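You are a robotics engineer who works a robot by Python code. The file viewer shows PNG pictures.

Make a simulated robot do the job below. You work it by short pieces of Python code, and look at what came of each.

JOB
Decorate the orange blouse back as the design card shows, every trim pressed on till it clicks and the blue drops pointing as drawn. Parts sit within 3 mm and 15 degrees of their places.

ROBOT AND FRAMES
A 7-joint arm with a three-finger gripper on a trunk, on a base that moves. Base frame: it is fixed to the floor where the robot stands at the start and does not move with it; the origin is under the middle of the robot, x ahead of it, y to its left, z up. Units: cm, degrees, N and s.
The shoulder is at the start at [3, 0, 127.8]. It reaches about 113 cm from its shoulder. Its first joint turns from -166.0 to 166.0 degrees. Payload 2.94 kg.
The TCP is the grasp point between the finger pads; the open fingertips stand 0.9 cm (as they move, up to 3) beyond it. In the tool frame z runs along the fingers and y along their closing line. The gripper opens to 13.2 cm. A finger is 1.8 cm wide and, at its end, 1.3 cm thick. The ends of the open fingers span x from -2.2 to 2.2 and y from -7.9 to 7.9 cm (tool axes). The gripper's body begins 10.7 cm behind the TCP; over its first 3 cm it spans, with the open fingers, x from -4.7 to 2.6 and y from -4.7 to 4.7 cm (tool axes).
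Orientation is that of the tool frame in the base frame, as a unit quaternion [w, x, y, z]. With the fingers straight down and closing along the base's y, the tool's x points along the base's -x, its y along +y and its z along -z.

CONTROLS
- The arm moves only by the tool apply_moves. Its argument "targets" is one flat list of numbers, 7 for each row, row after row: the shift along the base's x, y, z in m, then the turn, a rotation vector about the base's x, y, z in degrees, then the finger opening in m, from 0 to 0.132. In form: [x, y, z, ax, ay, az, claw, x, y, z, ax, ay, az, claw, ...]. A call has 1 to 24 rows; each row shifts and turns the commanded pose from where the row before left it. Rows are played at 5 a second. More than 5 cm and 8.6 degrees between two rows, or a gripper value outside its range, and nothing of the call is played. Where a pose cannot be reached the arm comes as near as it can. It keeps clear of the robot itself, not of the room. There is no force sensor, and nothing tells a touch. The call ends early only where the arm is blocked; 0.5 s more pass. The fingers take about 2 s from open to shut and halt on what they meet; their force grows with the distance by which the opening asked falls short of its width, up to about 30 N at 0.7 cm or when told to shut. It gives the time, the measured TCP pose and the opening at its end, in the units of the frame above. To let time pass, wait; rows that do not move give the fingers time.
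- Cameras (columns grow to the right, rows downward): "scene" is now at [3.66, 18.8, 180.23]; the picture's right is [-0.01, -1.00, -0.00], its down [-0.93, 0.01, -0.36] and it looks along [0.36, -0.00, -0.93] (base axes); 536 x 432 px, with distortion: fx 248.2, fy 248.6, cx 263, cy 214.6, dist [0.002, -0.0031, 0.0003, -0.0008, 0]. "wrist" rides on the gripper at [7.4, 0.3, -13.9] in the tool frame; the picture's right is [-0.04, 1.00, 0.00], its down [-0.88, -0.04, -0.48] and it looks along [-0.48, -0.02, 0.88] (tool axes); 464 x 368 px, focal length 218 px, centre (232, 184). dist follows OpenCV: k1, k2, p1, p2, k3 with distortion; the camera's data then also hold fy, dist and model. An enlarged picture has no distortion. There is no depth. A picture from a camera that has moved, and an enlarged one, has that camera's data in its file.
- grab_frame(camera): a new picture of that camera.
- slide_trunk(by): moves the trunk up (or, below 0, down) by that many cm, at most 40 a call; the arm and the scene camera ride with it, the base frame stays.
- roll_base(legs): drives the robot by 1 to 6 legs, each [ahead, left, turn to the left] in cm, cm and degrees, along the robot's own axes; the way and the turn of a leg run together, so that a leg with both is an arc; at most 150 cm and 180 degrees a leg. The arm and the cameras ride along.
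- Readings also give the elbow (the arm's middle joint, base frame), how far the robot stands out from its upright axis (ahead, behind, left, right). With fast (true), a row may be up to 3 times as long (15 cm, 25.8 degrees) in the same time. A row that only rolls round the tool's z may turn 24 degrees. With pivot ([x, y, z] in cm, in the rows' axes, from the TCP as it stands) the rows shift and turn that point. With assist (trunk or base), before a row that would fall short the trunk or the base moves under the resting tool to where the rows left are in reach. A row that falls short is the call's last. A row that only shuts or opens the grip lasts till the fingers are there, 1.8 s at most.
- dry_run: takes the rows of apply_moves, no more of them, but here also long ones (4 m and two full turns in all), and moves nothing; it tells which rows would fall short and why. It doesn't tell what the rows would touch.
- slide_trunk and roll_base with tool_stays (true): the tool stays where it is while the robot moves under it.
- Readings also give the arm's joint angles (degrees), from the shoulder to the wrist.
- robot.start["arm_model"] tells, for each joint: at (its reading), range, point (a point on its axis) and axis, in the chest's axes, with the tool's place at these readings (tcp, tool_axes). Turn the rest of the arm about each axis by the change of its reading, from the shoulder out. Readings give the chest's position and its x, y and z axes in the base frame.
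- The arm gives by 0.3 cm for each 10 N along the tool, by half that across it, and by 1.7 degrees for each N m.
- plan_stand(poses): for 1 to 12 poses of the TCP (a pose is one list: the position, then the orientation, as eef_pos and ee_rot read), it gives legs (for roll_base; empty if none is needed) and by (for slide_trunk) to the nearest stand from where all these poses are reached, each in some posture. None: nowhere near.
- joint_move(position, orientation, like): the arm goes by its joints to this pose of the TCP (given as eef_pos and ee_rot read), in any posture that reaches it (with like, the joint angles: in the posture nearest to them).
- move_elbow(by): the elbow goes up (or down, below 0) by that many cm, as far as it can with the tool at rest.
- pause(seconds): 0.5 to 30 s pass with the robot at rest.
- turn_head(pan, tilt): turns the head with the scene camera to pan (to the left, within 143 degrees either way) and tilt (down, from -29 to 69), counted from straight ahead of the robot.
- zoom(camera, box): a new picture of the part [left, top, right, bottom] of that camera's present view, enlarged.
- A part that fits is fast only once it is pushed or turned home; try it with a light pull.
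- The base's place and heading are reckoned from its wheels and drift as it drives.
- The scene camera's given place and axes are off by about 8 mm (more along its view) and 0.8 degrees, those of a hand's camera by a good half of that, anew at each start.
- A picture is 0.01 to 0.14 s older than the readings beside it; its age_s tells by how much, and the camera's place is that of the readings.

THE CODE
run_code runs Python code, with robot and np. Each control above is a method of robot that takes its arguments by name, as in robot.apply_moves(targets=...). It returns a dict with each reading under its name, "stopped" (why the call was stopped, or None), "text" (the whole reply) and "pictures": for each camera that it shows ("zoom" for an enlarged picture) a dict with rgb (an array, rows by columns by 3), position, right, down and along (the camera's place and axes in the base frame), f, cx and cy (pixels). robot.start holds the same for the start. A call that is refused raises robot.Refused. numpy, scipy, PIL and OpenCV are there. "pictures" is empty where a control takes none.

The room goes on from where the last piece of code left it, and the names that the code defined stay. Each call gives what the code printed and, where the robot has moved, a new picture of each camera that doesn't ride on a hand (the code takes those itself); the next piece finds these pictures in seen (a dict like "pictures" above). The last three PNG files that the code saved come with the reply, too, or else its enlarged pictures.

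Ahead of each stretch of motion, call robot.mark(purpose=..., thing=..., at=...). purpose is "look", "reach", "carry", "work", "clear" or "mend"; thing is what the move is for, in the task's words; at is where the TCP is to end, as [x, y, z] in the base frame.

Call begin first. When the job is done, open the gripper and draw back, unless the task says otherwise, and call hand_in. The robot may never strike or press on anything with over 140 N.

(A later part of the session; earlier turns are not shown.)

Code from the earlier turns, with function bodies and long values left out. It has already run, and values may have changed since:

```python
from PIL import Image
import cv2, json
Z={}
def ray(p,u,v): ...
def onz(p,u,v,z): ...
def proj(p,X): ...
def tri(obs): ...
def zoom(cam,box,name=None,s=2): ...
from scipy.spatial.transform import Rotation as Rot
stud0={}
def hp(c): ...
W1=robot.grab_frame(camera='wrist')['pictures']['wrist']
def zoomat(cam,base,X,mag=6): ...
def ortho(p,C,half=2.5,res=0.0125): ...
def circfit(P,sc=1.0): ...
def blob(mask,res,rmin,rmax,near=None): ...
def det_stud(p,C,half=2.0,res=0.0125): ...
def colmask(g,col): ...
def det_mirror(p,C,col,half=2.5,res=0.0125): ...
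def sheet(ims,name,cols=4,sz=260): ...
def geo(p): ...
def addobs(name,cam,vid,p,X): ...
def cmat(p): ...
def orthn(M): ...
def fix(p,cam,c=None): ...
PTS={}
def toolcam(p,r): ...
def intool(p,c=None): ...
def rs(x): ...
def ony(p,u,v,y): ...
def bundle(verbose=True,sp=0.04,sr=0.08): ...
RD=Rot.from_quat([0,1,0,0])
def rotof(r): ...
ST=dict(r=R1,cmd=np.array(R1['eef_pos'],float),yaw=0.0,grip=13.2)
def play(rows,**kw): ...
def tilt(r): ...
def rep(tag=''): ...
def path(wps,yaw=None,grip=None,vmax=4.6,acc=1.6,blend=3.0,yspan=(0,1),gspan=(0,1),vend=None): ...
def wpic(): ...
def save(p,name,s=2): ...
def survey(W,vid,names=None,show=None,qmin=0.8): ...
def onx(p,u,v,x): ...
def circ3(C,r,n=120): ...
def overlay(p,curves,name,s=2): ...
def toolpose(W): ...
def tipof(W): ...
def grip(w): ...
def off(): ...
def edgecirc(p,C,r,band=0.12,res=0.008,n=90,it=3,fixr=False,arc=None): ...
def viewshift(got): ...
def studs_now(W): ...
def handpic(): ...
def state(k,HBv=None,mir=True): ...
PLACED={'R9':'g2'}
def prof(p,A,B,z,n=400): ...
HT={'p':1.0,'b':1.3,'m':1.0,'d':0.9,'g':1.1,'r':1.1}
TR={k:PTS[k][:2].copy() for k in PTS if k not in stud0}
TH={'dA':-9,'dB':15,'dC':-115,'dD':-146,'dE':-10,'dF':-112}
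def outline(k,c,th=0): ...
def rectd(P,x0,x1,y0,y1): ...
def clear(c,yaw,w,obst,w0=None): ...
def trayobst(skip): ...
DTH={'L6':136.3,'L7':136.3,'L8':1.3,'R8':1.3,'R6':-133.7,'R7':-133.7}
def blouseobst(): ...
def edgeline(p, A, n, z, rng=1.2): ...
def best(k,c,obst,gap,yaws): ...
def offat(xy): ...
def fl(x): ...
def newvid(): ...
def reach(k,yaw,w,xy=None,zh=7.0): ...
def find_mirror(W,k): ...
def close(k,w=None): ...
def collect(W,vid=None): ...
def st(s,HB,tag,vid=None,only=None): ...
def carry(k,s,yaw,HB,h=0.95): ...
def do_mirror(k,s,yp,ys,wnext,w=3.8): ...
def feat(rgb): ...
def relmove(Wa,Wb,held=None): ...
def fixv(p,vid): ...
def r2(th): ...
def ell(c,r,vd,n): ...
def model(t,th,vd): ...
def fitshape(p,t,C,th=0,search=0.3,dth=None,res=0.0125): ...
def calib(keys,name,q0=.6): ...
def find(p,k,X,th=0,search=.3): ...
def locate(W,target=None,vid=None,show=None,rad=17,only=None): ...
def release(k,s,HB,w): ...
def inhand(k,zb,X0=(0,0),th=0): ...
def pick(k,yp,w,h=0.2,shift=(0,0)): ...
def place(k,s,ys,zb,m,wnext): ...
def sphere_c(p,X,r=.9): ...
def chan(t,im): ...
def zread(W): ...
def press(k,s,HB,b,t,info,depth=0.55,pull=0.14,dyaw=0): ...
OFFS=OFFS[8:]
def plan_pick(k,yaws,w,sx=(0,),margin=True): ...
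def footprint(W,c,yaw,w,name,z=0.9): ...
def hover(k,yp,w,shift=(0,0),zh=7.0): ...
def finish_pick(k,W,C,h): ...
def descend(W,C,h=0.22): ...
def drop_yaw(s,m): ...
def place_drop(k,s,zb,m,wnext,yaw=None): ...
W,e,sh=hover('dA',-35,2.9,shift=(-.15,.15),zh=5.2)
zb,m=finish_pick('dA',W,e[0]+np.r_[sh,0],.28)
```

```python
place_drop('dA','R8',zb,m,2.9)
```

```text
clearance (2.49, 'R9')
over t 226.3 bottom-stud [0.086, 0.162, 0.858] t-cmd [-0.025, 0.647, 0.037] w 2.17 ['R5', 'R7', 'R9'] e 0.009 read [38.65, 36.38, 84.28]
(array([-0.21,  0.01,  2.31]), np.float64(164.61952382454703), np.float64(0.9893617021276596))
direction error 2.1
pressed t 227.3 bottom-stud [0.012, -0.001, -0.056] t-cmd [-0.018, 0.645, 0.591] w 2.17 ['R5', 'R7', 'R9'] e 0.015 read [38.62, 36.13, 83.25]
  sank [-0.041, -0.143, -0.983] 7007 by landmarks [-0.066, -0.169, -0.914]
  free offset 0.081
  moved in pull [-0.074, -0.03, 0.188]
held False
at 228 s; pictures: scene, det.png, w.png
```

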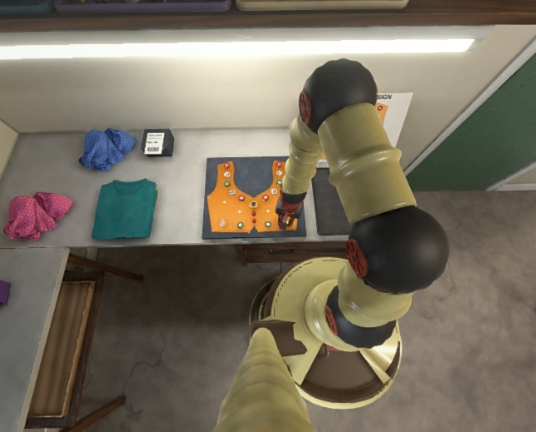

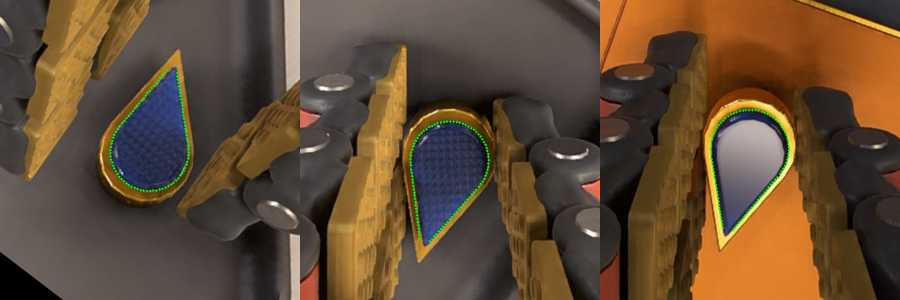

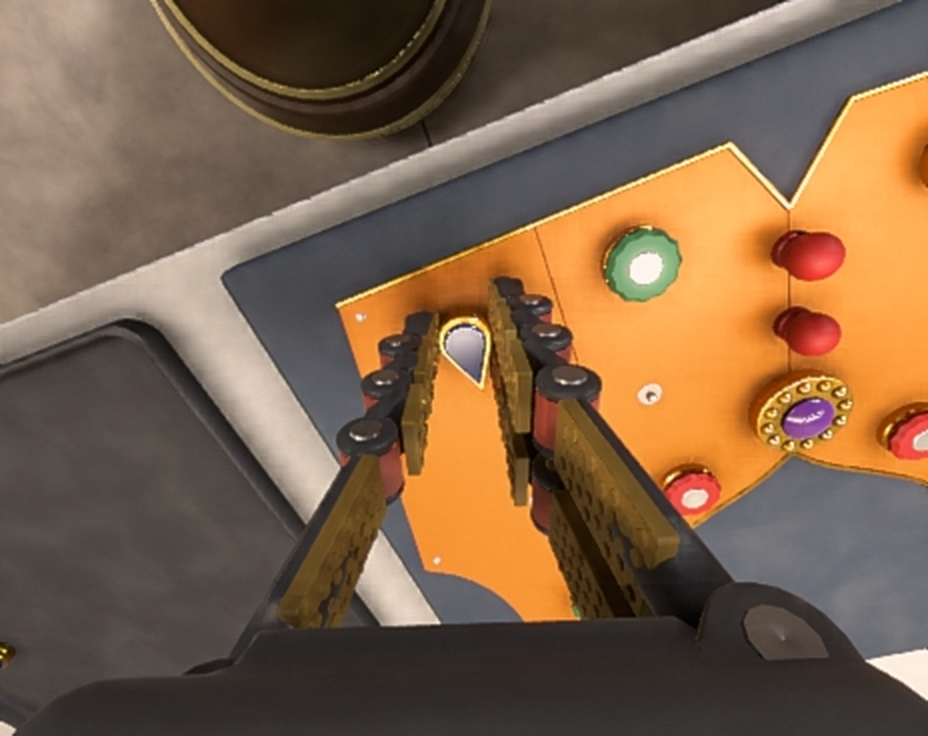

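```python
m3=inhand('dA',zb,m[0][:2],m[1]);print(m3[:3],ST['HB']);b,t,R,info=st('R8',ST['HB'],'now');Z['a']=zoom('wrist',[186,132,279,206],'a')
```

```text
(array([-0.22,  0.01,  2.31]), np.float64(164.70734418796218), np.float64(0.9893617021276596)) [-0.23  0.01  3.34]
now t 228.1 bottom-stud [-0.066, -0.01, 0.113] t-cmd [-0.086, 0.64, 0.147] w 2.17 ['R5', 'R7', 'R9'] e 0.011 read [38.51, 36.08, 83.48]
at 228 s; pictures: a.png
```

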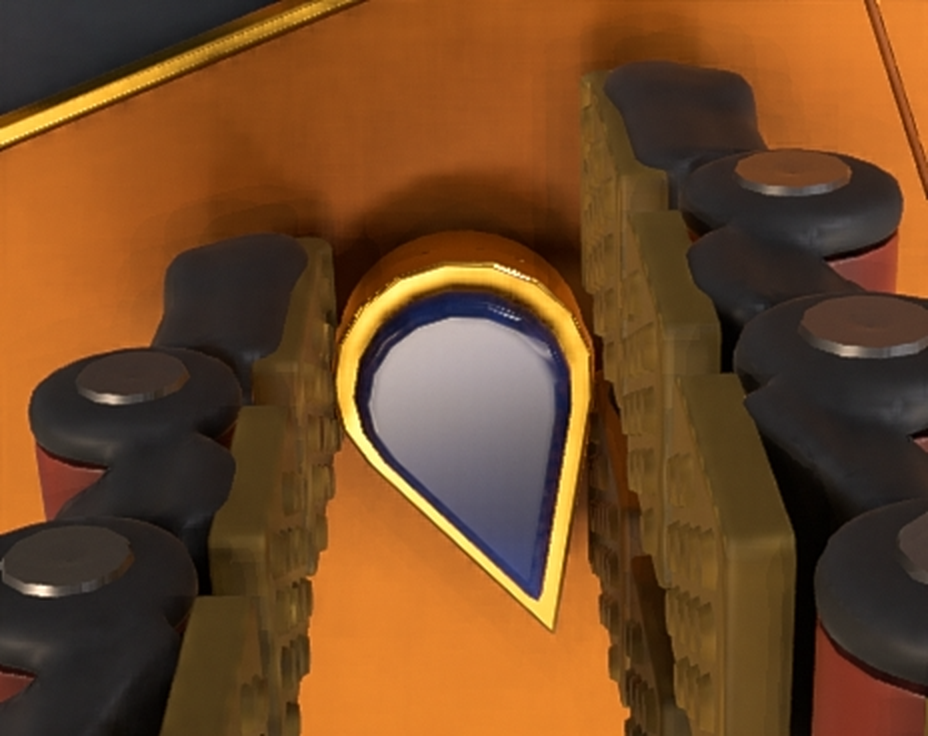

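```python
robot.mark(purpose='mend',thing='blue drop',at=fl(t-b))
HB=ST['HB'];g=ST['grip'];Wn=wpic();cn=ST['cmd'].copy()   # free state, 0.188 above the seat
play([[-b[0]/2,-b[1]/2,.4,0,0,1,g],[-b[0]/2,-b[1]/2,.3,0,0,1,g]]);b,t,R,info=st('R8',HB,'clear')
D=b[2]+.06+.6;W0_=wpic()
play([[-b[0],-b[1],-.15*D,0,0,0,g],[0,0,-.3*D,0,0,0,g],[0,0,-.32*D,0,0,0,g],[0,0,-.23*D,0,0,0,g]])
st('R8',HB,'pressed');W1_=wpic();print(relmove(W0_,W1_),relmove(Wn,W1_))
robot.mark(purpose='work',thing='blue drop',at=fl(t-b))
dz=cn[2]-.188+.115-ST['cmd'][2]
play([[0,0,dz*.6,0,0,0,g],[0,0,dz*.3,0,0,0,g],[0,0,dz*.1,0,0,0,g]]);W2_=wpic();mv,n=relmove(W1_,W2_);print('moved in pull',mv.round(3).tolist());ST['Wp']=W2_
if mv[2]<.03:release('dA','R8',HB,2.9)
save(wpic(),'w')
```

```text
clear t 228.9 bottom-stud [0.001, -0.046, 0.716] t-cmd [-0.079, 0.597, 0.051] w 2.17 ['R5', 'R7', 'R9'] e 0.033 read [38.55, 36.13, 84.06]
pressed t 229.9 bottom-stud [0.046, 0.027, -0.135] t-cmd [-0.042, 0.62, 0.575] w 2.17 ['R5', 'R7', 'R9'] e 0.024 read [38.51, 36.23, 83.23]
(array([ 0.03,  0.07, -0.84]), 6487) (array([ 0.07,  0.02, -0.2 ]), 6564)
moved in pull [-0.0, -0.0, 0.0]
  moved on release [-0.022, -0.029, 0.062]
at 231 s; pictures: scene, w.png
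```

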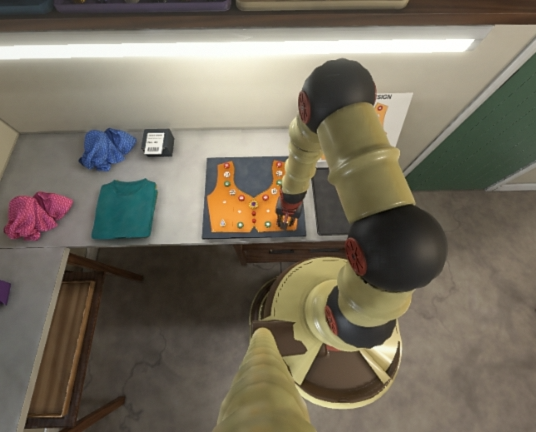

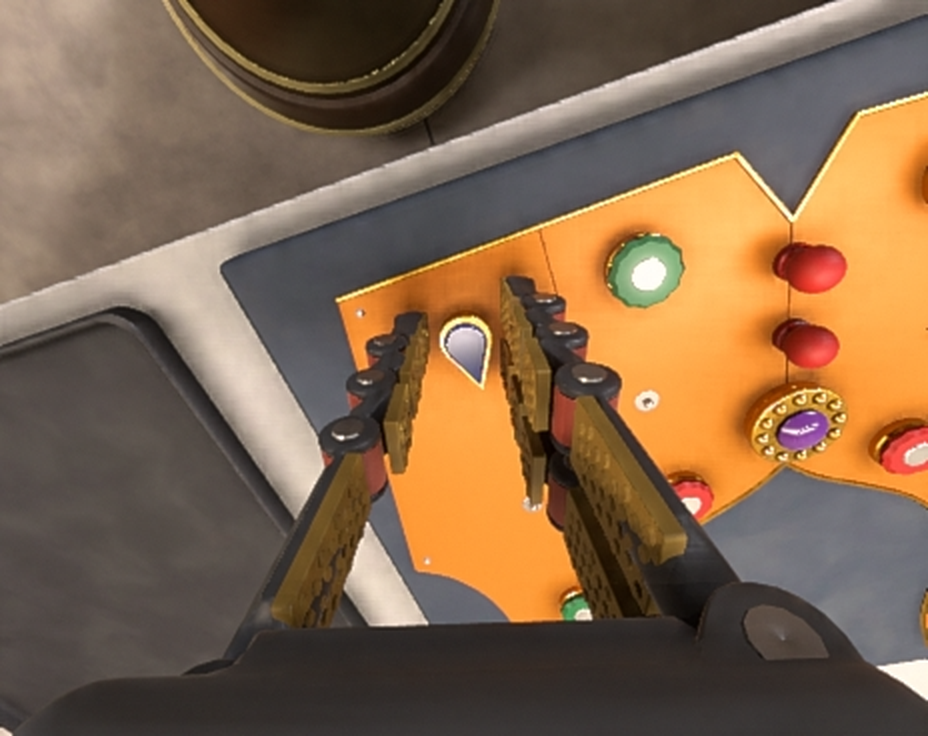

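```python
pc=fix(Z['card2'],'scene');pw=fix(W1,'wrist')
for nm,a,b_ in(('medal',(488,558),(505,507)),('bead low',(479,696),(501,457)),('green L3',(269,365),(599,580)),('green R3',(732,354),(427,589))):
    print(nm,*tri([(pc,a[0]/2,a[1]/2),(pw,b_[0]/2,b_[1]/2)]))
for yp in(45,50,55):print(yp,clear(TR['dF']+r2(yp)@[-.2,.08],yp,2.85,trayobst('dF')))
```

```text
medal [75.23  4.58 87.39] [0.11 0.11]
bead low [72.05  4.56 83.06] [0.12 0.12]
green L3 [78.76 13.13 93.84] [0.1 0.1]
green R3 [79.58 -3.79 93.49] [0.13 0.13]
45 (0.44, 'rim')
50 (0.33, 'rim')
55 (0.23, 'rim')
at 231 s; pictures: none, as the robot has not moved
```

```python
W,e,sh=hover('dF',47,2.9,shift=(-.12,.08),zh=5.2);TH['dF']=e[1]
```

```text
hover t 234.8 pos [63.55, 12.73, 83.42] pos-cmd [-0.06  0.65  0.22] w 2.91 yaw 47.0 tilt [ 0.09 -0.21  0.03]
(array([63.52, 12.55, 79.22]), np.float64(-113.65730535125608), np.float64(1.0)) [63.58 12.59]
at 235 s; pictures: scene, fp.png
```

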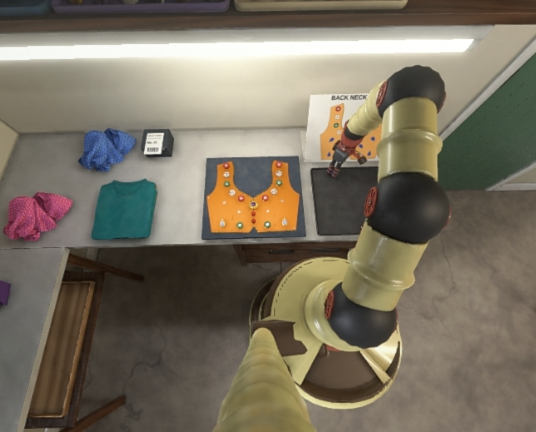

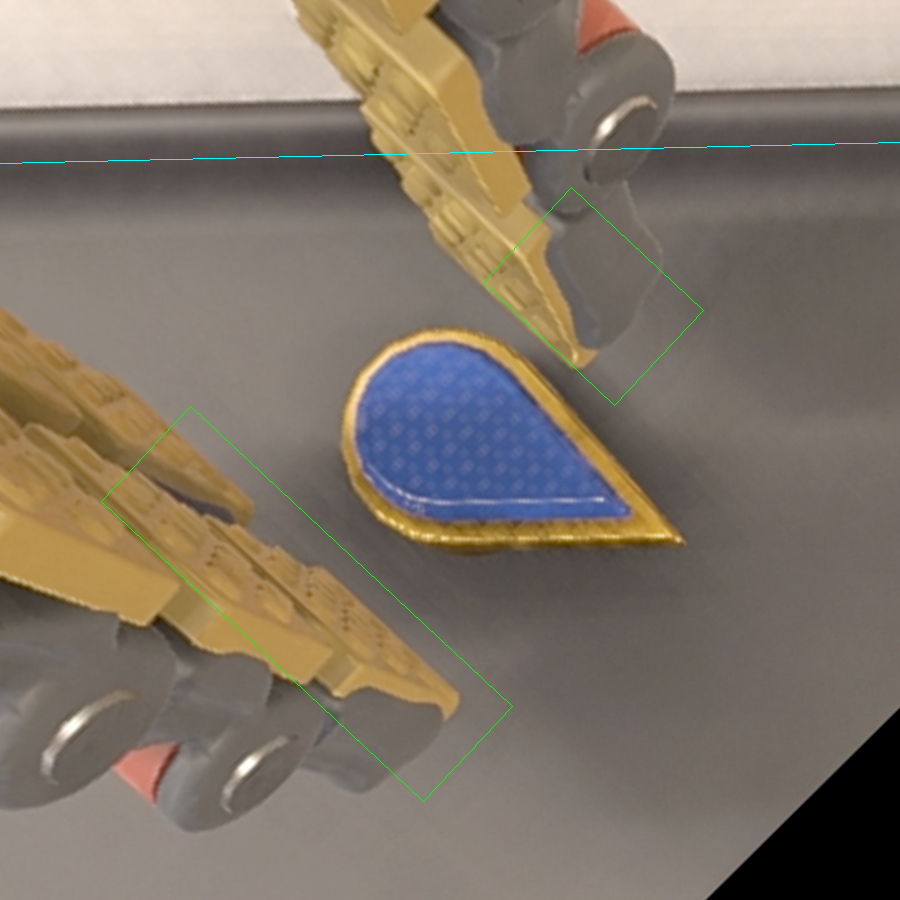

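```python
OM=np.array([-.17,.57,.14])
zb,m=finish_pick('dF',W,e[0]+np.r_[sh,0],.25);print(drop_yaw('R7',m))
```

```text
descend [ 0.08 -0.12 -1.86] offset here [-0.18  0.6   0.16]
down t 235.7 pos [63.6, 12.59, 81.64] pos-cmd [-0.08  0.63  0.3 ] w 2.91 yaw 47.0 tilt [ 0.15 -0.06  0.03]
tips above floor 0.44
closed t 237.2 pos [63.57, 12.64, 81.61] pos-cmd [-0.11  0.68  0.27] w 2.11 yaw 47.0 tilt [0.27 0.24 0.13]
zb 3.427 (array([-0.19,  0.06,  2.4 ]), np.float64(339.83572774180686), np.float64(1.0))
26.135727741806875
at 237 s; pictures: scene, a.png, det.png, b.png
```

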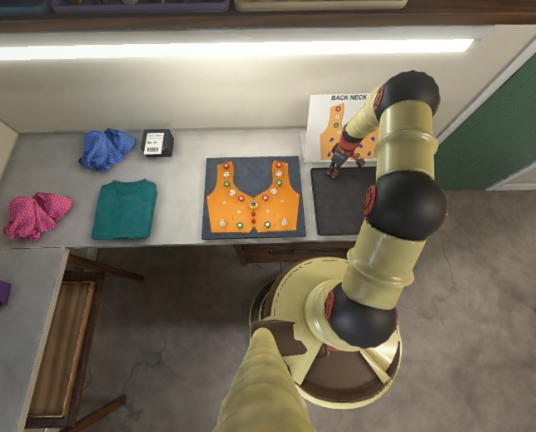

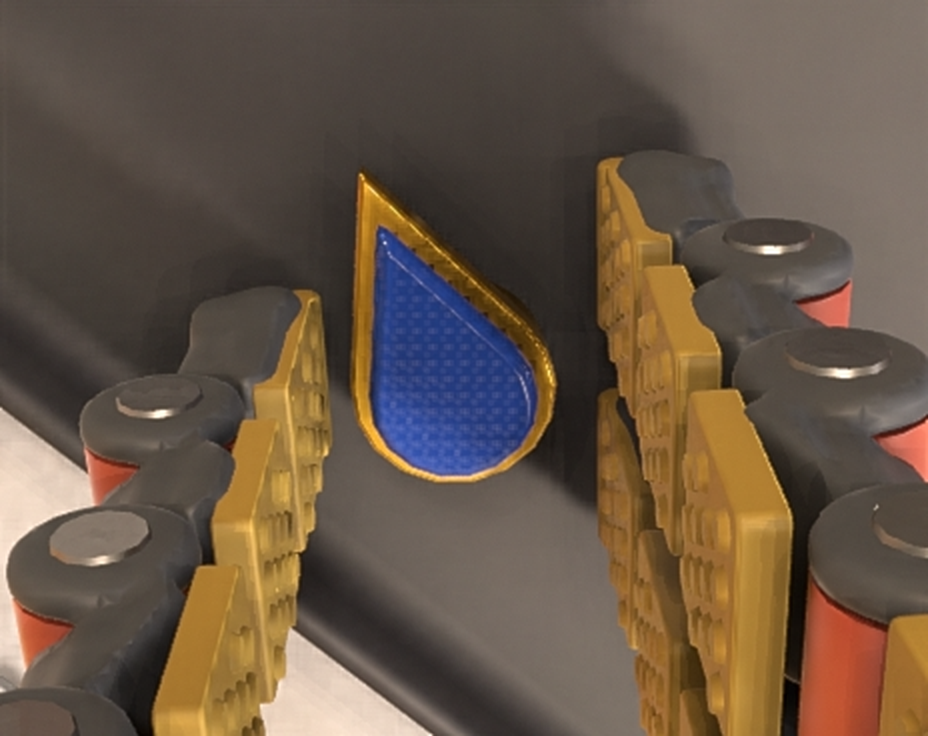

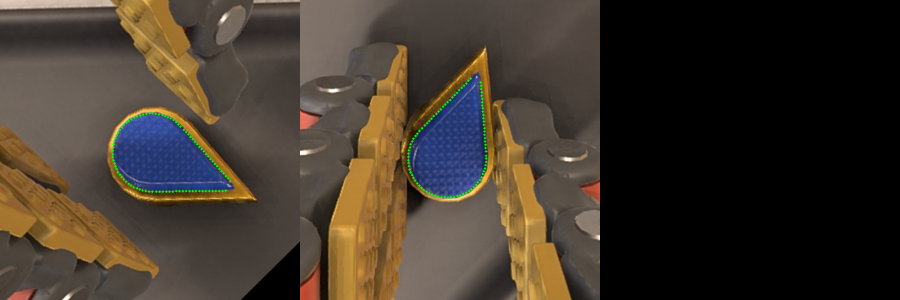

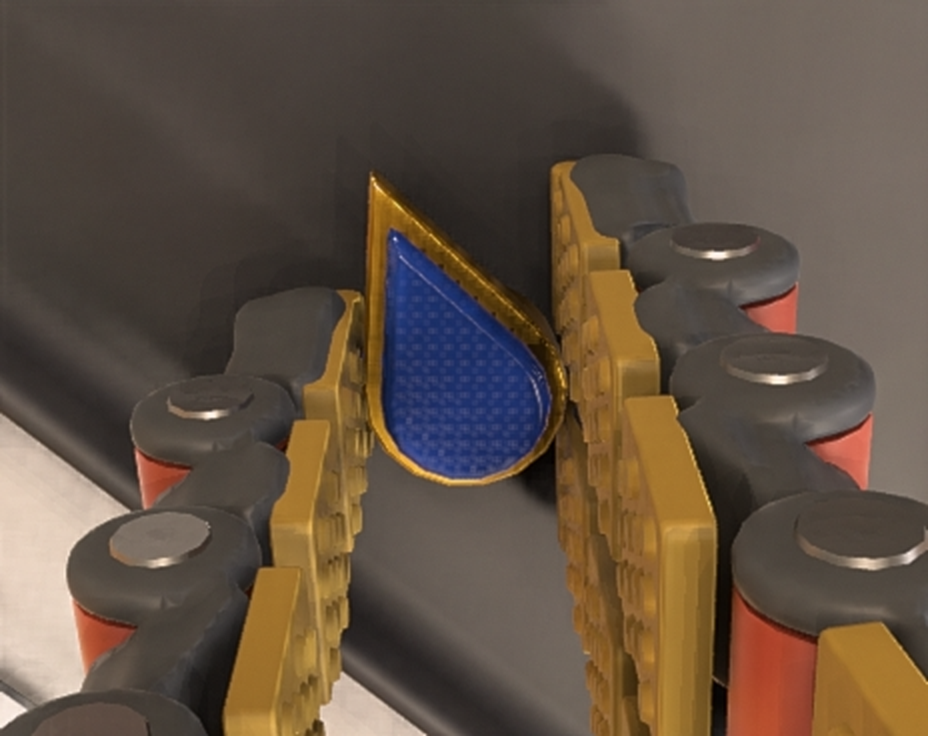

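```python
press.__defaults__=(0.55,0.125,0)
place_drop('dF','R7',zb,m,3.2)
```

```text
clearance (1.39, 'C1')
over t 240.7 bottom-stud [-0.006, 0.042, 0.998] t-cmd [-0.092, 0.561, 0.181] w 2.11 ['L7', 'L9', 'C2', 'C3', 'R5', 'R6', 'R8', 'R9'] e 0.045 read [44.45, 43.21, 84.53]
(array([-0.19,  0.03,  2.4 ]), np.float64(340.93326211338734), np.float64(0.9042553191489362))
direction error 1.2
pressed t 241.7 bottom-stud [0.078, 0.057, -0.211] t-cmd [-0.018, 0.613, 0.58] w 2.11 ['L7', 'L9', 'C2', 'C3', 'R3', 'R6', 'R8', 'R9'] e 0.03 read [44.44, 43.25, 83.38]
  sank [0.071, 0.015, -1.206] 16042 by landmarks [0.074, 0.022, -1.209]
  free offset 0.224
  moved in pull [0.002, -0.003, -0.005]
held True
  moved on release [-0.046, -0.04, 0.223]
at 243 s; pictures: scene, det.png, w.png
```

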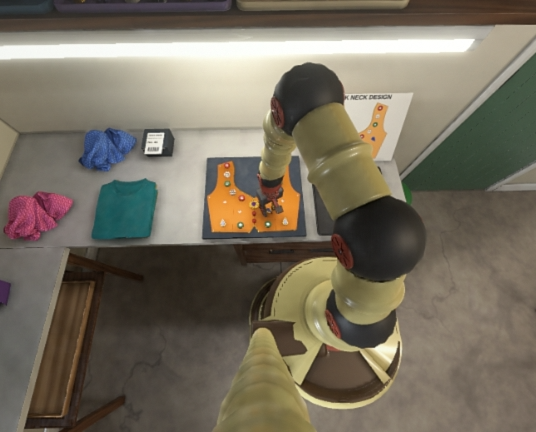

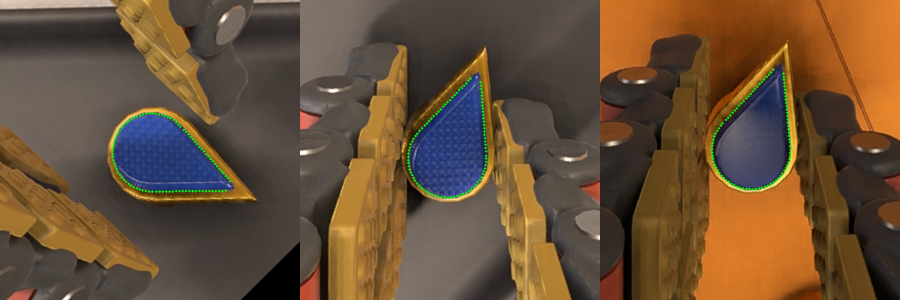

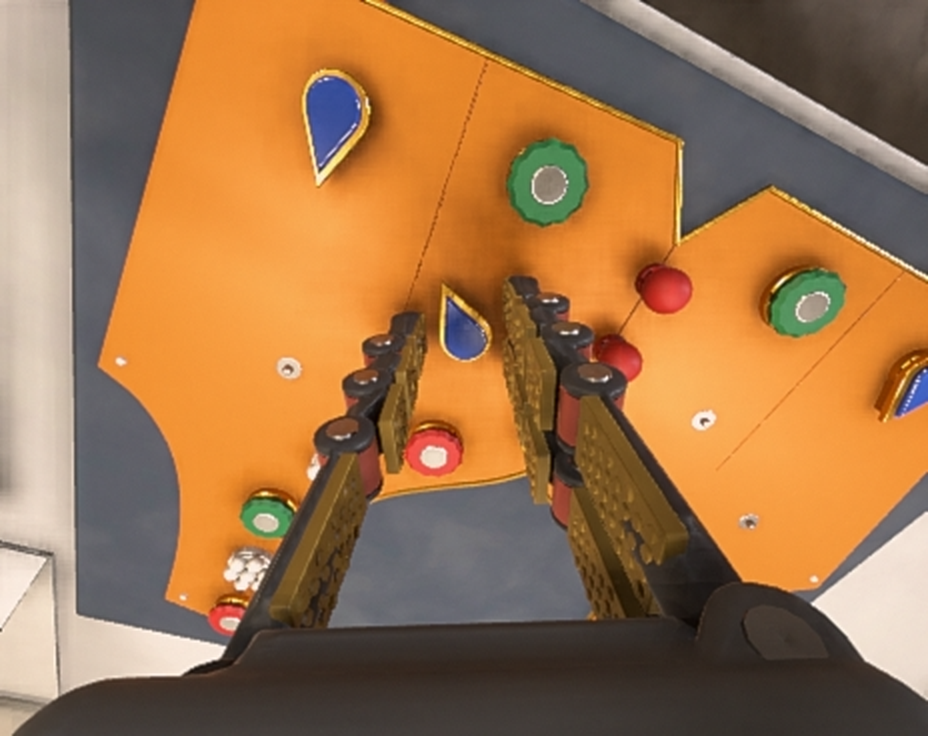

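```python
def worldpos(W,s,t=None,R=None,p0=None):
    if t is None:t,R,_=locate(W)
    t0,R0=toolpose(W);k=PLACED[s];X=PTS[s]+[0,0,HT[k[0]]-.02]
    p=fix(p0 if p0 is not None else zoomat('wrist',W,X,4),'wrist');Q=R@R0.T;p['position']=t+Q@(p['position']-t0)
    for a in('right','down','along'):p[a]=Q@p[a]
    e=find(p,k,X,DTH.get(s,0));return e[0]-X,e[1],e[2],(X-p['position'])[:2]/(p['position'][2]-X[2])
Wn=wpic();t,R,info=locate(Wn);mv,_=relmove(ST['Wp'],Wn)
print('now   ',worldpos(Wn,'R7',t,R,Wn));print('pulled',worldpos(ST['Wp'],'R7',t-mv,R,ST['Wp']))
for s in PLACED:
    u,v=proj(fix(Wn,'wrist'),PTS[s])
    if 10<u<454 and 10<v<310:print(s,*worldpos(Wn,s,t,R))
```

```text
now    (array([ 0.05, -0.14,  0.  ]), np.float64(-133.10666863176633), np.float64(0.7446808510638298), array([0.41, 0.2 ]))
pulled (array([ 0.07, -0.13,  0.  ]), np.float64(-134.22468538827837), np.float64(0.7553191489361702), array([0.42, 0.2 ]))
R9 [-0.03  0.03  0.  ] 0 0.9666666666666667 [0.01 0.21]
R5 [0.04 0.02 0.  ] 0 0.9111111111111111 [0.79 0.26]
R3 [ 0.07 -0.01  0.  ] 0 0.8666666666666667 [ 1.25 -0.13]
R1 [ 0.09 -0.02  0.  ] 0 0.6111111111111112 [ 1.85 -0.14]
L9 [-0.01  0.06  0.  ] 0 0.7444444444444445 [-0.01  0.93]
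C1 [-0.25  0.04  0.  ] 0.0 0.43333333333333335 [0.59 0.59]
R2 [ 0.01 -0.    0.  ] 48.541231814529496 0.5789473684210527 [ 1.52 -0.13]
R4 [-0.16 -0.07  0.  ] 58.32770979059126 0.4330708661417323 [0.97 0.02]
L5 [-0.04  0.01  0.  ] 0 0.36666666666666664 [0.78 0.92]
C2 [-0.01 -0.01  0.  ] 0.0 0.6507936507936508 [0.31 0.59]
L3 [-0.09 -0.14  0.  ] 0 0.26666666666666666 [1.22 1.33]
L4 [ 0.4  -0.23  0.  ] 48.02868950957066 0.37719298245614036 [0.94 1.15]
C3 [ 0.   -0.01  0.  ] 0.0 1.0 [0.1  0.58]
R8 [-0.01  0.01  0.  ] 1.274528883683572 1.0 [ 0.06 -0.25]
R7 [ 0.01 -0.    0.  ] -135.49725587666134 1.0 [0.41 0.2 ]
at 243 s; pictures: 1263_zoom.png, 1264_zoom.png, 1265_zoom.png
```

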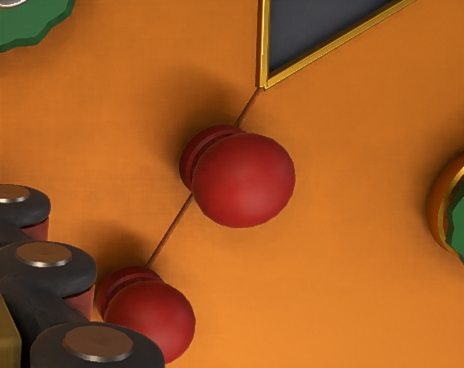

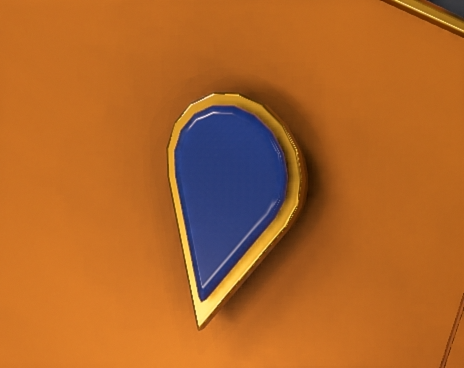

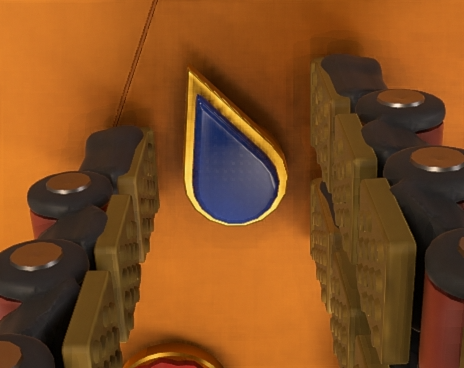

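```python
HT.update(g=1.14,r=1.14)
for s in('L6','L7'):print(s,[clear(PTS[s],y,3.2,blouseobst(),2.2) for y in(-44,127)])
print(clear(PTS['R6'],-148,3.2,blouseobst(),2.2))
W,e,sh=hover('dD',32,3.2,zh=6.0);TH['dD']=e[1]
zb,m=finish_pick('dD',W,e[0],.2);print(drop_yaw('L6',m))
```

```text
L6 [(2.04, 'L4'), (2.79, 'L4')]
L7 [(1.36, 'L5'), (1.44, 'L9')]
(2.48, 'R4')
hover t 247.3 pos [52.76, -4.62, 84.22] pos-cmd [-0.02  0.64  0.2 ] w 3.23 yaw 32.0 tilt [ 0.16  0.28 -0.06]
(array([52.69, -4.7 , 79.22]), np.float64(-148.48213186870652), np.float64(0.9893617021276596)) [52.67 -4.77]
descend [ 0.1  -0.11 -2.83] offset here [-0.08  0.67  0.22]
down t 248.5 pos [52.78, -4.7, 81.44] pos-cmd [-0.1   0.67  0.25] w 3.23 yaw 32.0 tilt [ 0.16  0.28 -0.06]
tips above floor 0.24
closed t 249.9 pos [52.74, -4.67, 81.46] pos-cmd [-0.14  0.7   0.27] w 2.15 yaw 32.0 tilt [ 0.25 -0.05 -0.06]
zb 3.24 (array([0.08, 0.08, 2.21]), np.float64(358.3277073322309), np.float64(1.0))
-45.3722926677691
at 250 s; pictures: scene, a.png, det.png, b.png
```

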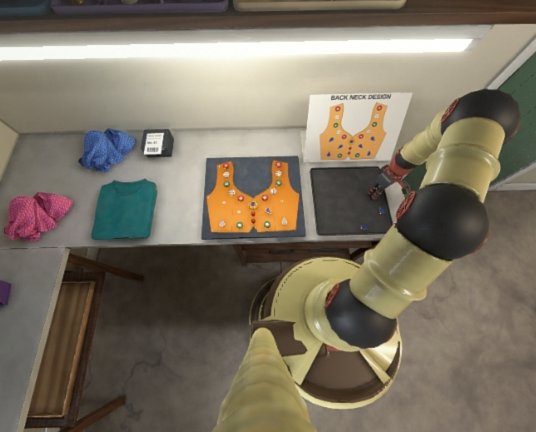

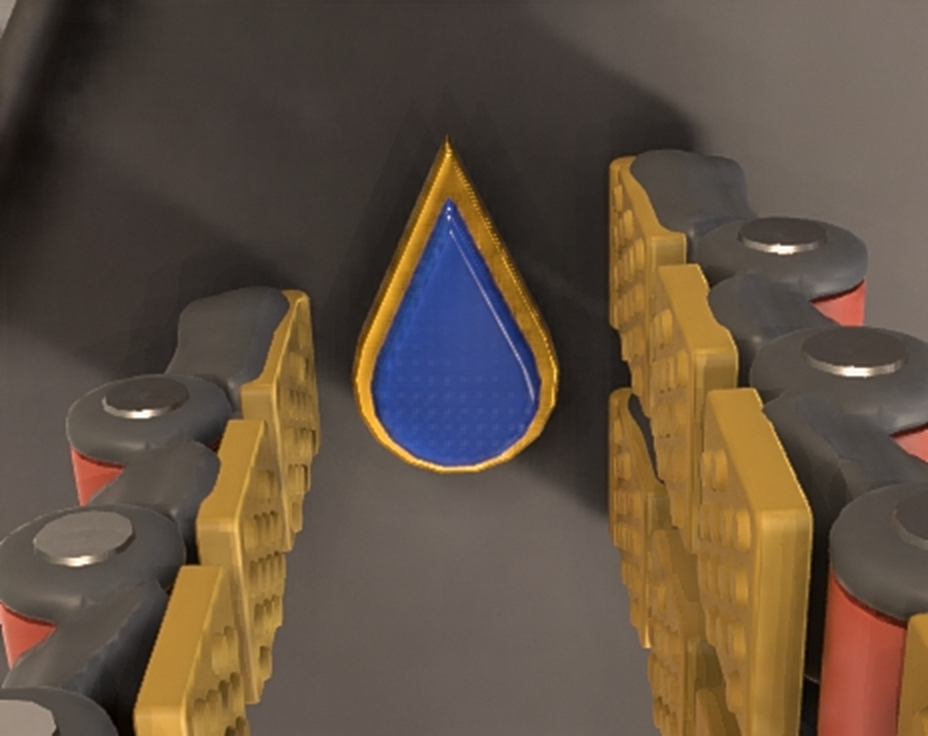

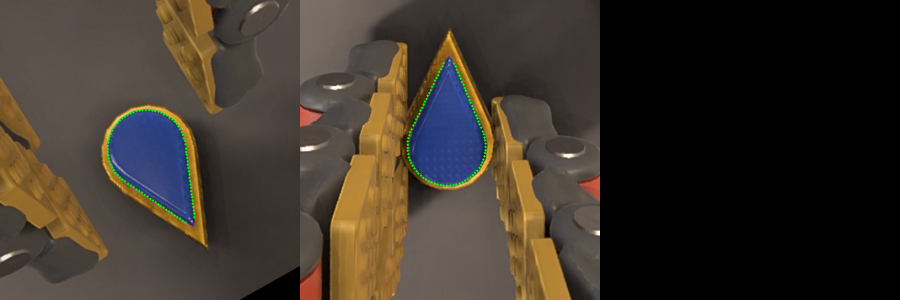

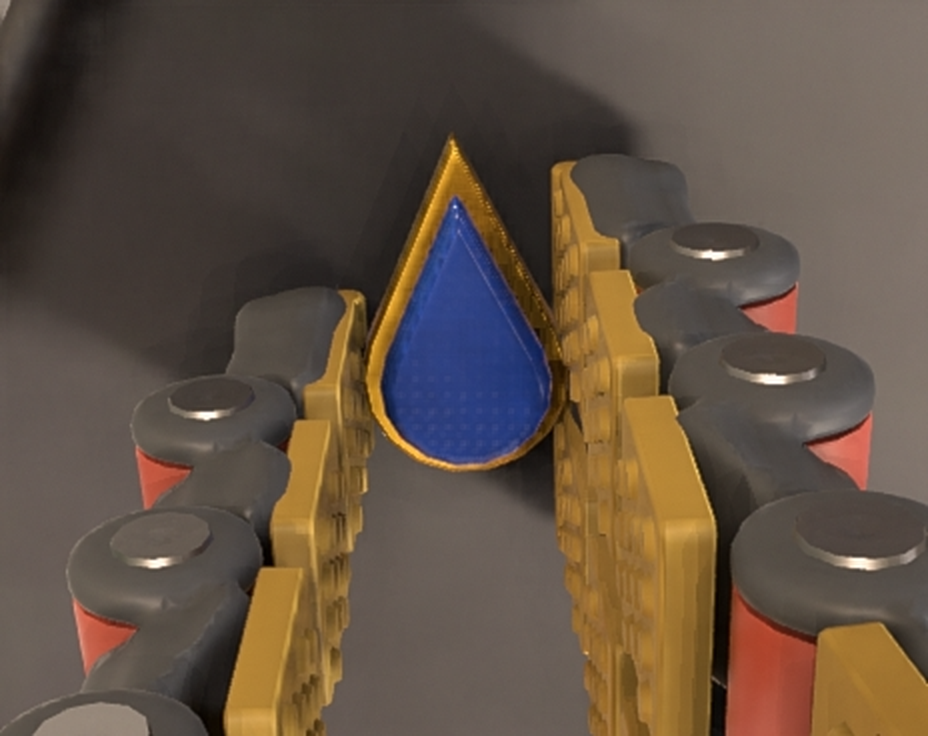

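```python
OFFS=OFFS[-14:]
place_drop('dD','L6',zb,m,2.9)
```

```text
clearance (1.92, 'L4')
over t 254.9 bottom-stud [0.199, 0.123, 1.033] t-cmd [-0.032, 0.585, 0.247] w 2.15 ['L4', 'L7', 'L8', 'L9'] e 0.017 read [48.91, 62.34, 84.39]
(array([0.07, 0.05, 2.21]), np.float64(359.8725476497945), np.float64(0.8829787234042553))
direction error 1.4
pressed t 255.9 bottom-stud [0.032, 0.013, -0.081] t-cmd [-0.006, 0.593, 0.776] w 2.15 ['L7', 'L8', 'L9'] e 0.009 read [48.73, 62.22, 83.15]
  sank [-0.151, -0.1, -1.132] 10662 by landmarks [-0.167, -0.099, -1.114]
  free offset 0.296
  moved in pull [-0.003, -0.001, 0.001]
held True
  moved on release [0.009, -0.079, 0.2]
at 258 s; pictures: scene, det.png, w.png
```

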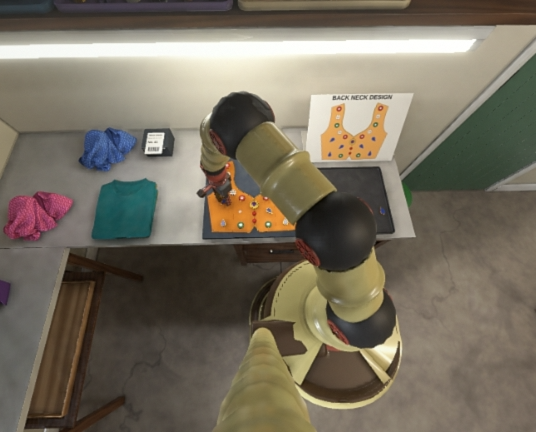

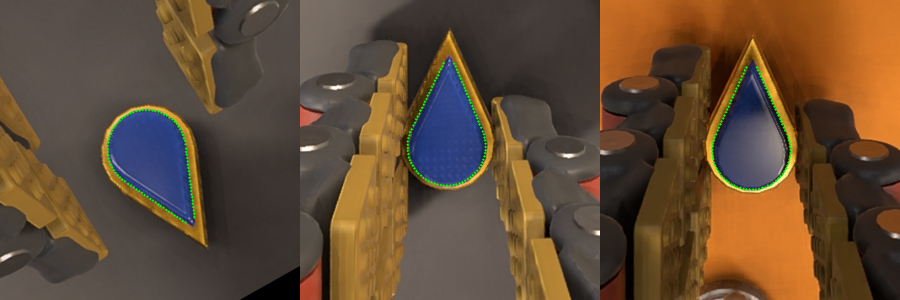

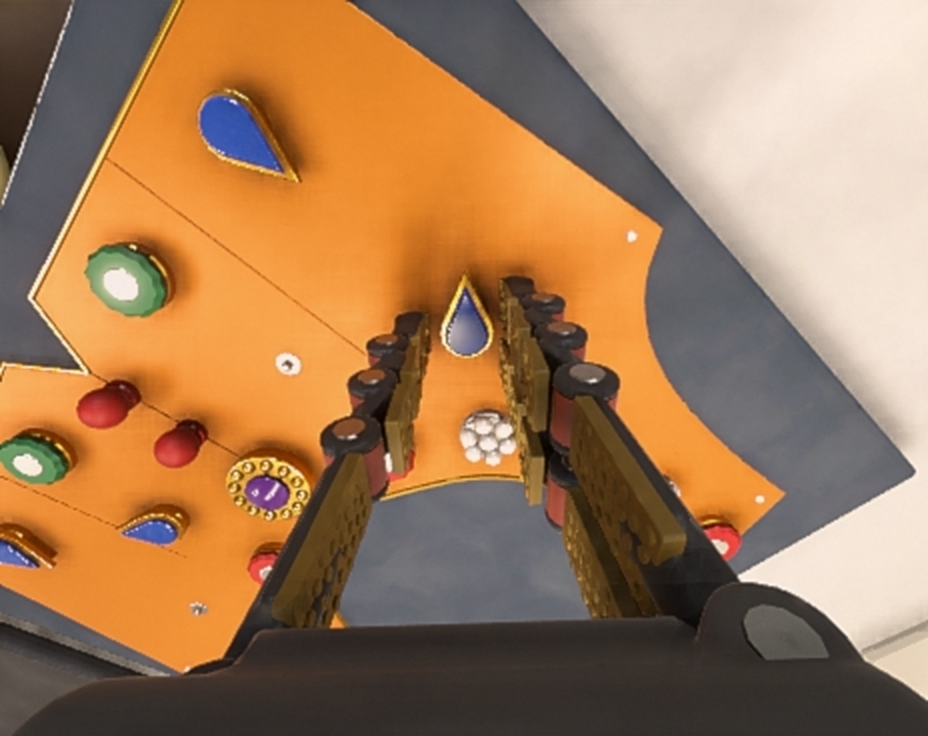

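```python
print(ST['r']['joint angles'],worldpos(wpic(),'L6'))
print(clear(TR['dC']+r2(-135)@[-.1,.06],-135,2.9,trayobst('dC')))
d=np.array([*PTS['R6'][:2],83.2])-np.array(ST['r']['eef_pos'])
print(robot.dry_run(targets=[*(d/100).tolist(),0,0,-149-ST['yaw'],0.03])['text'])
W,e,sh=hover('dC',-135,2.9,shift=(-.1,.06),zh=5.2);TH['dC']=e[1];print(ST['r']['joint angles'])
```

```text
[-37.7, 38.3, 38.2, 78.9, 0.3, 24.4, 82.5] (array([ 0.08, -0.05,  0.  ]), np.float64(134.66900743841515), np.float64(0.8829787234042553), array([ 0.3 , -0.32]))
(0.34, 'rim')
every row is in reach
hover t 262.0 pos [37.41, 2.7, 83.49] pos-cmd [-0.19  0.71  0.16] w 2.9 yaw -135.0 tilt [ 0.15 -0.06  0.03]
(array([37.13,  2.4 , 79.22]), np.float64(-121.42109748195398), np.float64(0.9148936170212766)) [37.26  2.31]
[35.0, 23.9, 48.9, 99.0, 2.1, 7.9, 97.8]
at 262 s; pictures: scene, fp.png
```

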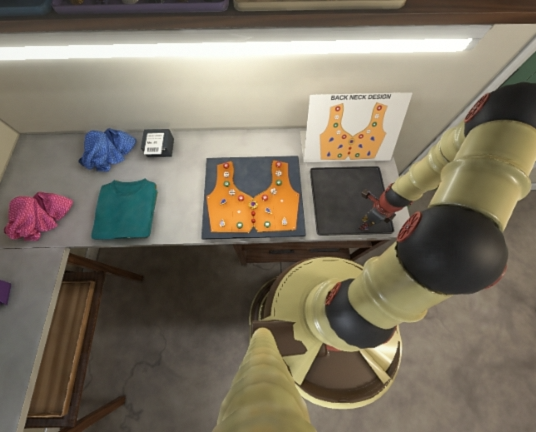

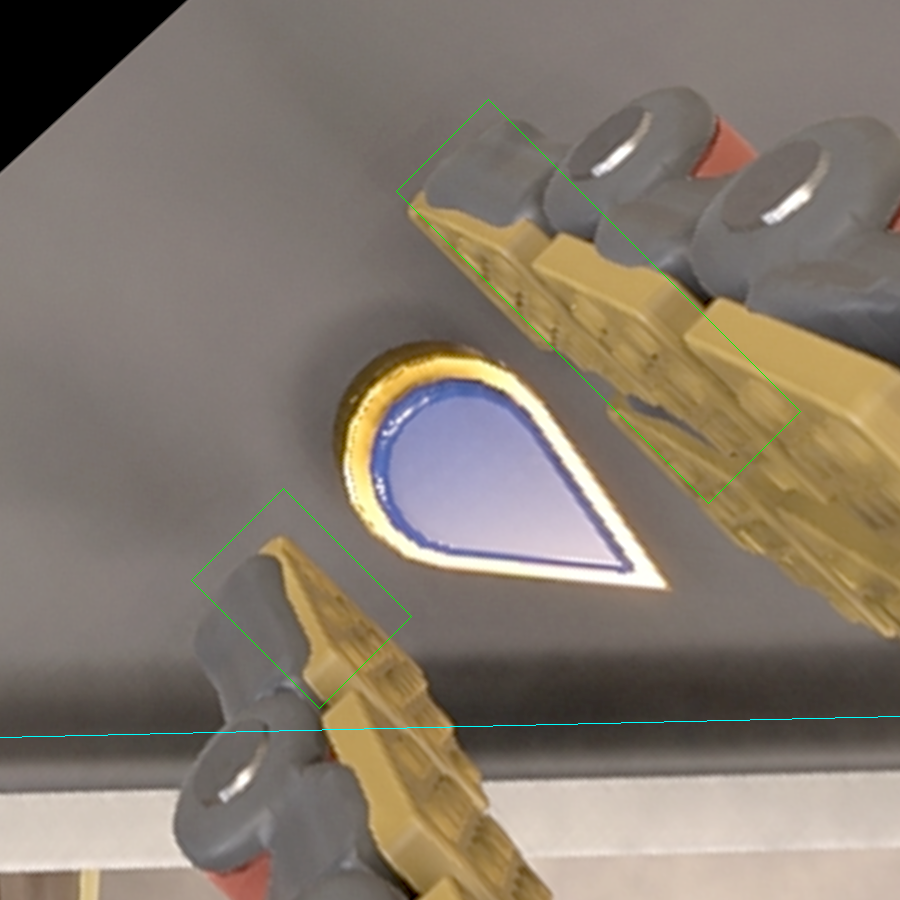

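```python
import os,glob
after=np.array(Image.open('w.png').convert('RGB'))
Wp=ST['Wp'];pa=dict(geo(Wp));pa.update(rgb=after,f=Wp['f']*2,cx=464.,cy=368.)
pb=dict(pa);pb['rgb']=np.array(Image.fromarray(Wp['rgb']).resize((928,736),Image.LANCZOS))
X=np.array([.07,.06,2.21]);ims=[]
for p in(pb,pa):
    e_=fitshape(intool(p),'d',X,0,.45);print(e_[:3]);ims.append(e_[3])
Rg=(Rot.from_euler('z',-45.4,degrees=True)*RD).as_matrix();d=-Rg.T@np.array([.009,-.079,.2]);cam=intool(pa)['position']
Y=X+d;print('expected if it stayed',cam+(Y-cam)*(X[2]-cam[2])/(Y[2]-cam[2]))
sheet(ims,'det',2,450)
fs=sorted(glob.glob('*_zoom.png'),key=lambda f:int(f.split('_')[0]));print(len(fs),fs[-5:])
```

```text
(array([ 0.1 , -0.13,  2.21]), np.float64(-1.1621188549976262), np.float64(0.7978723404255319))
(array([ 0.17, -0.06,  2.21]), np.float64(0.32743332308631545), np.float64(0.8723404255319149))
expected if it stayed [0.22 0.11 2.21]
0 []
at 262 s; pictures: det.png
```

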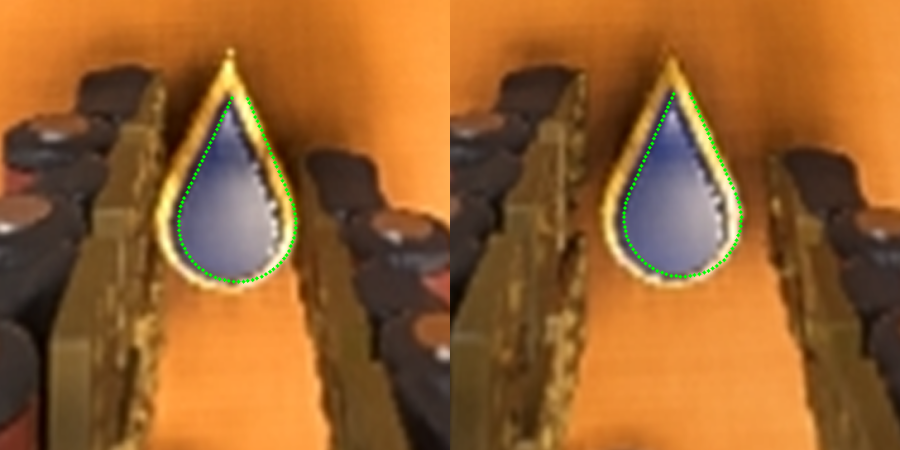

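```python
def shift_of(A,B,box):
    l,t_,r_,b_=box;a=A[t_:b_,l:r_].astype('f4').mean(2);b=B.astype('f4').mean(2);M=np.array([[1,0,l],[0,1,t_]],'f4')
    cc,M=cv2.findTransformECC(a,b,M,cv2.MOTION_TRANSLATION,(3,100,1e-6),None,3);return round(M[0,2]-l,2),round(M[1,2]-t_,2),round(cc,3)
for nm,box in(('drop',(442,268,492,362)),('drop round',(443,315,491,360)),('pearl L4',(458,405,508,468)),('stud L7',(270,346,308,382)),('pin',(620,225,645,250)),('L8',(190,80,305,190)),('knuckle',(556,362,618,400))):
    print(nm,shift_of(pb['rgb'],after,box))
A=pb['rgb'][240:480,380:560];B=after[240:480,380:560]
Image.fromarray(np.hstack([A,B])).resize((1440,960),Image.LANCZOS).save('cmp.png')
Wa=dict(geo(Wp));Wa['rgb']=cv2.resize(after,(464,368),interpolation=cv2.INTER_AREA);print(relmove(Wp,Wa))
```

```text
drop (np.float32(2.04), np.float32(-1.27), 0.912)
drop round (np.float32(2.02), np.float32(-1.45), 0.909)
pearl L4 (np.float32(1.1), np.float32(-3.74), 0.809)
stud L7 (np.float32(2.46), np.float32(-3.4), 0.985)
pin (np.float32(-0.3), np.float32(-2.75), 0.989)
L8 (np.float32(3.84), np.float32(-2.09), 0.971)
knuckle (np.float32(19.01), np.float32(-1.93), 0.991)
(array([ 0.01, -0.08,  0.2 ]), 10818)
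at 262 s; pictures: cmp.png
```

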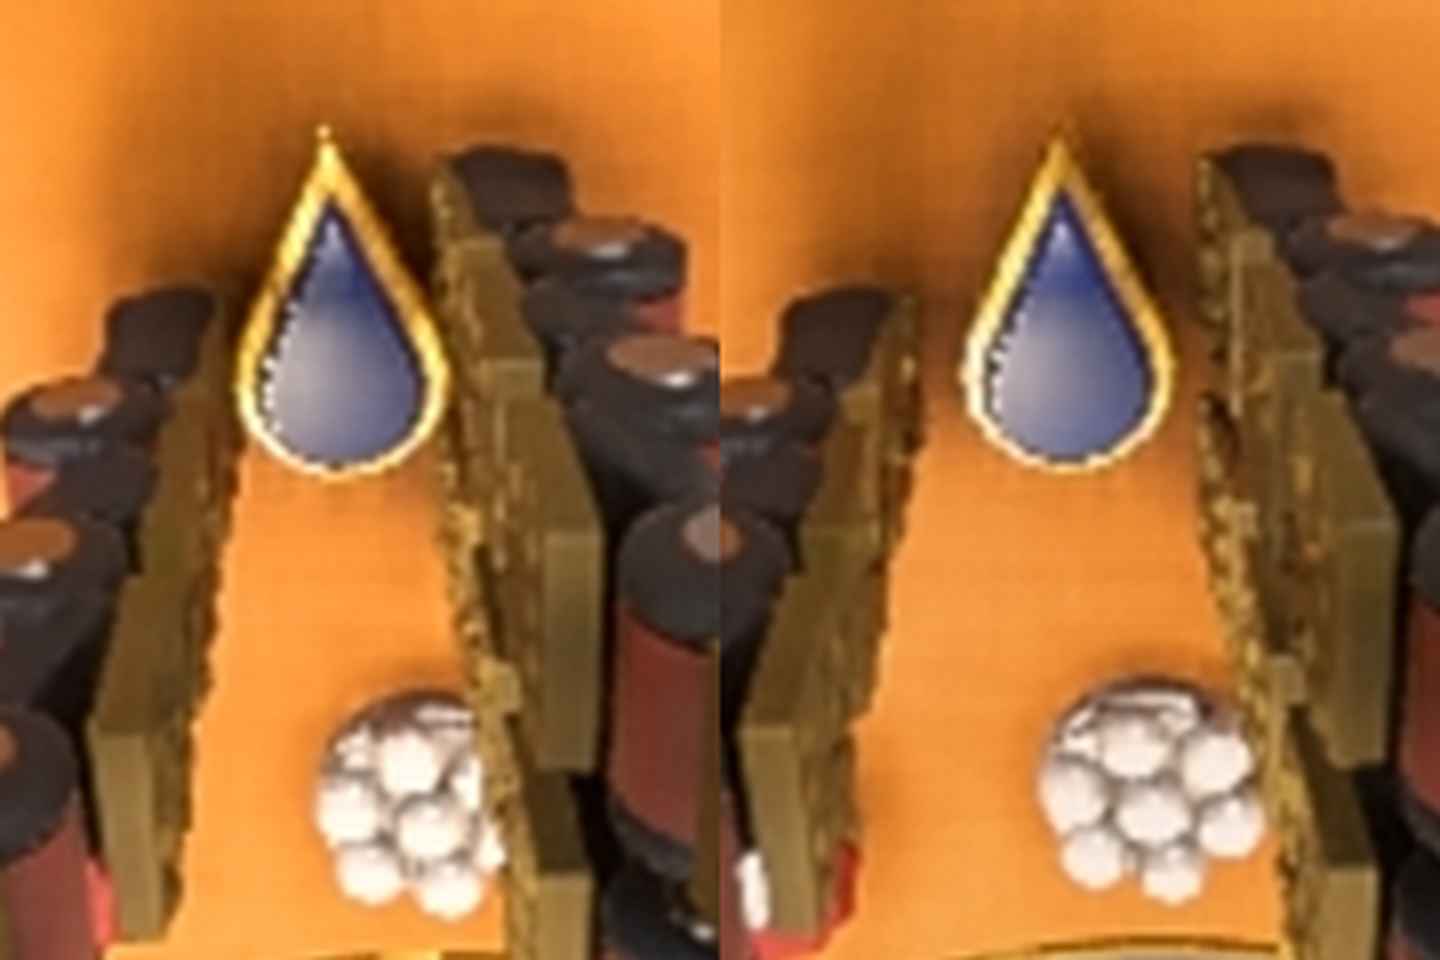

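```python
def scene_check(show='sc',keys=None):
    S=robot.grab_frame(camera='scene')['pictures']['scene'];Sf=fix(S,'scene');out={};ims=[]
    for s in keys or stud0:
        k=PLACED.get(s);X=PTS[s]+[0,0,HT[k[0]]-.02 if k else 0];p=fix(zoomat('scene',S,X,6),'scene')
        if k:e=find(p,k,X,DTH.get(s,0),.3)
        else:d=det_stud(p,X,1.5);e=(d[0],0,d[2],d[3])
        out[s]=((e[0]-X)[:2],e[1],e[2],(X-p['position'])[:2]/(p['position'][2]-X[2]));ims.append(e[3])
    med=np.median([o[0] for o in out.values()],0);print('common shift',med.round(3))
    for s,o in out.items():print(s,PLACED.get(s),(o[0]-med).round(3).tolist(),'q',round(o[2],2),'dir',(round(o[1],1),DTH[s]) if s in DTH else '','view',o[3])
    sheet(ims,show,7,170);return out
sc=scene_check()
Z['a']=zoom('scene',[203,157,303,238],'a')
```

```text
common shift [-0.01  0.01]
L1 r4 [0.087, 0.009] q 0.68 dir  view [0.65 0.17]
L2 p3 [0.096, 0.042] q 0.53 dir  view [0.6  0.17]
L3 g4 [-0.03, -0.002] q 0.73 dir  view [0.55 0.16]
L4 p1 [0.056, 0.028] q 0.63 dir  view [0.51 0.14]
L5 r1 [-0.029, -0.005] q 0.83 dir  view [0.48 0.09]
L6 dD [0.087, 0.09] q 0.82 dir (np.float64(132.9), 136.3) view [0.46 0.17]
L7 None [-0.014, -0.02] q 1.0 dir (0, 136.3) view [0.41 0.1 ]
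L8 dE [0.028, 0.104] q 0.76 dir (np.float64(1.6), 1.3) view [0.36 0.17]
L9 g1 [-0.01, -0.012] q 0.97 dir  view [0.35 0.1 ]
C1 m [-0.051, -0.008] q 0.98 dir  view [0.45 0.04]
C2 b2 [-0.031, -0.021] q 1.0 dir  view [0.4  0.04]
C3 b1 [-0.02, 0.005] q 1.0 dir  view [0.37 0.04]
R1 r3 [-0.003, 0.0] q 0.72 dir  view [ 0.65 -0.08]
R2 p2 [0.053, 0.079] q 0.48 dir  view [ 0.6  -0.08]
R3 g3 [0.0, -0.004] q 0.79 dir  view [ 0.56 -0.08]
R4 p4 [0.086, 0.01] q 0.56 dir  view [ 0.51 -0.05]
R5 r2 [-0.027, 0.0] q 0.81 dir  view [ 0.48 -0.01]
R6 None [0.005, 0.007] q 1.0 dir (0, -133.7) view [ 0.46 -0.09]
R7 dF [0.045, -0.12] q 0.83 dir (np.float64(-133.9), -133.7) view [ 0.42 -0.02]
R8 dA [0.048, -0.117] q 0.69 dir (np.float64(2.1), 1.3) view [ 0.36 -0.1 ]
R9 g2 [-0.025, -0.009] q 0.91 dir  view [ 0.35 -0.02]
at 262 s; pictures: sc.png, a.png
```

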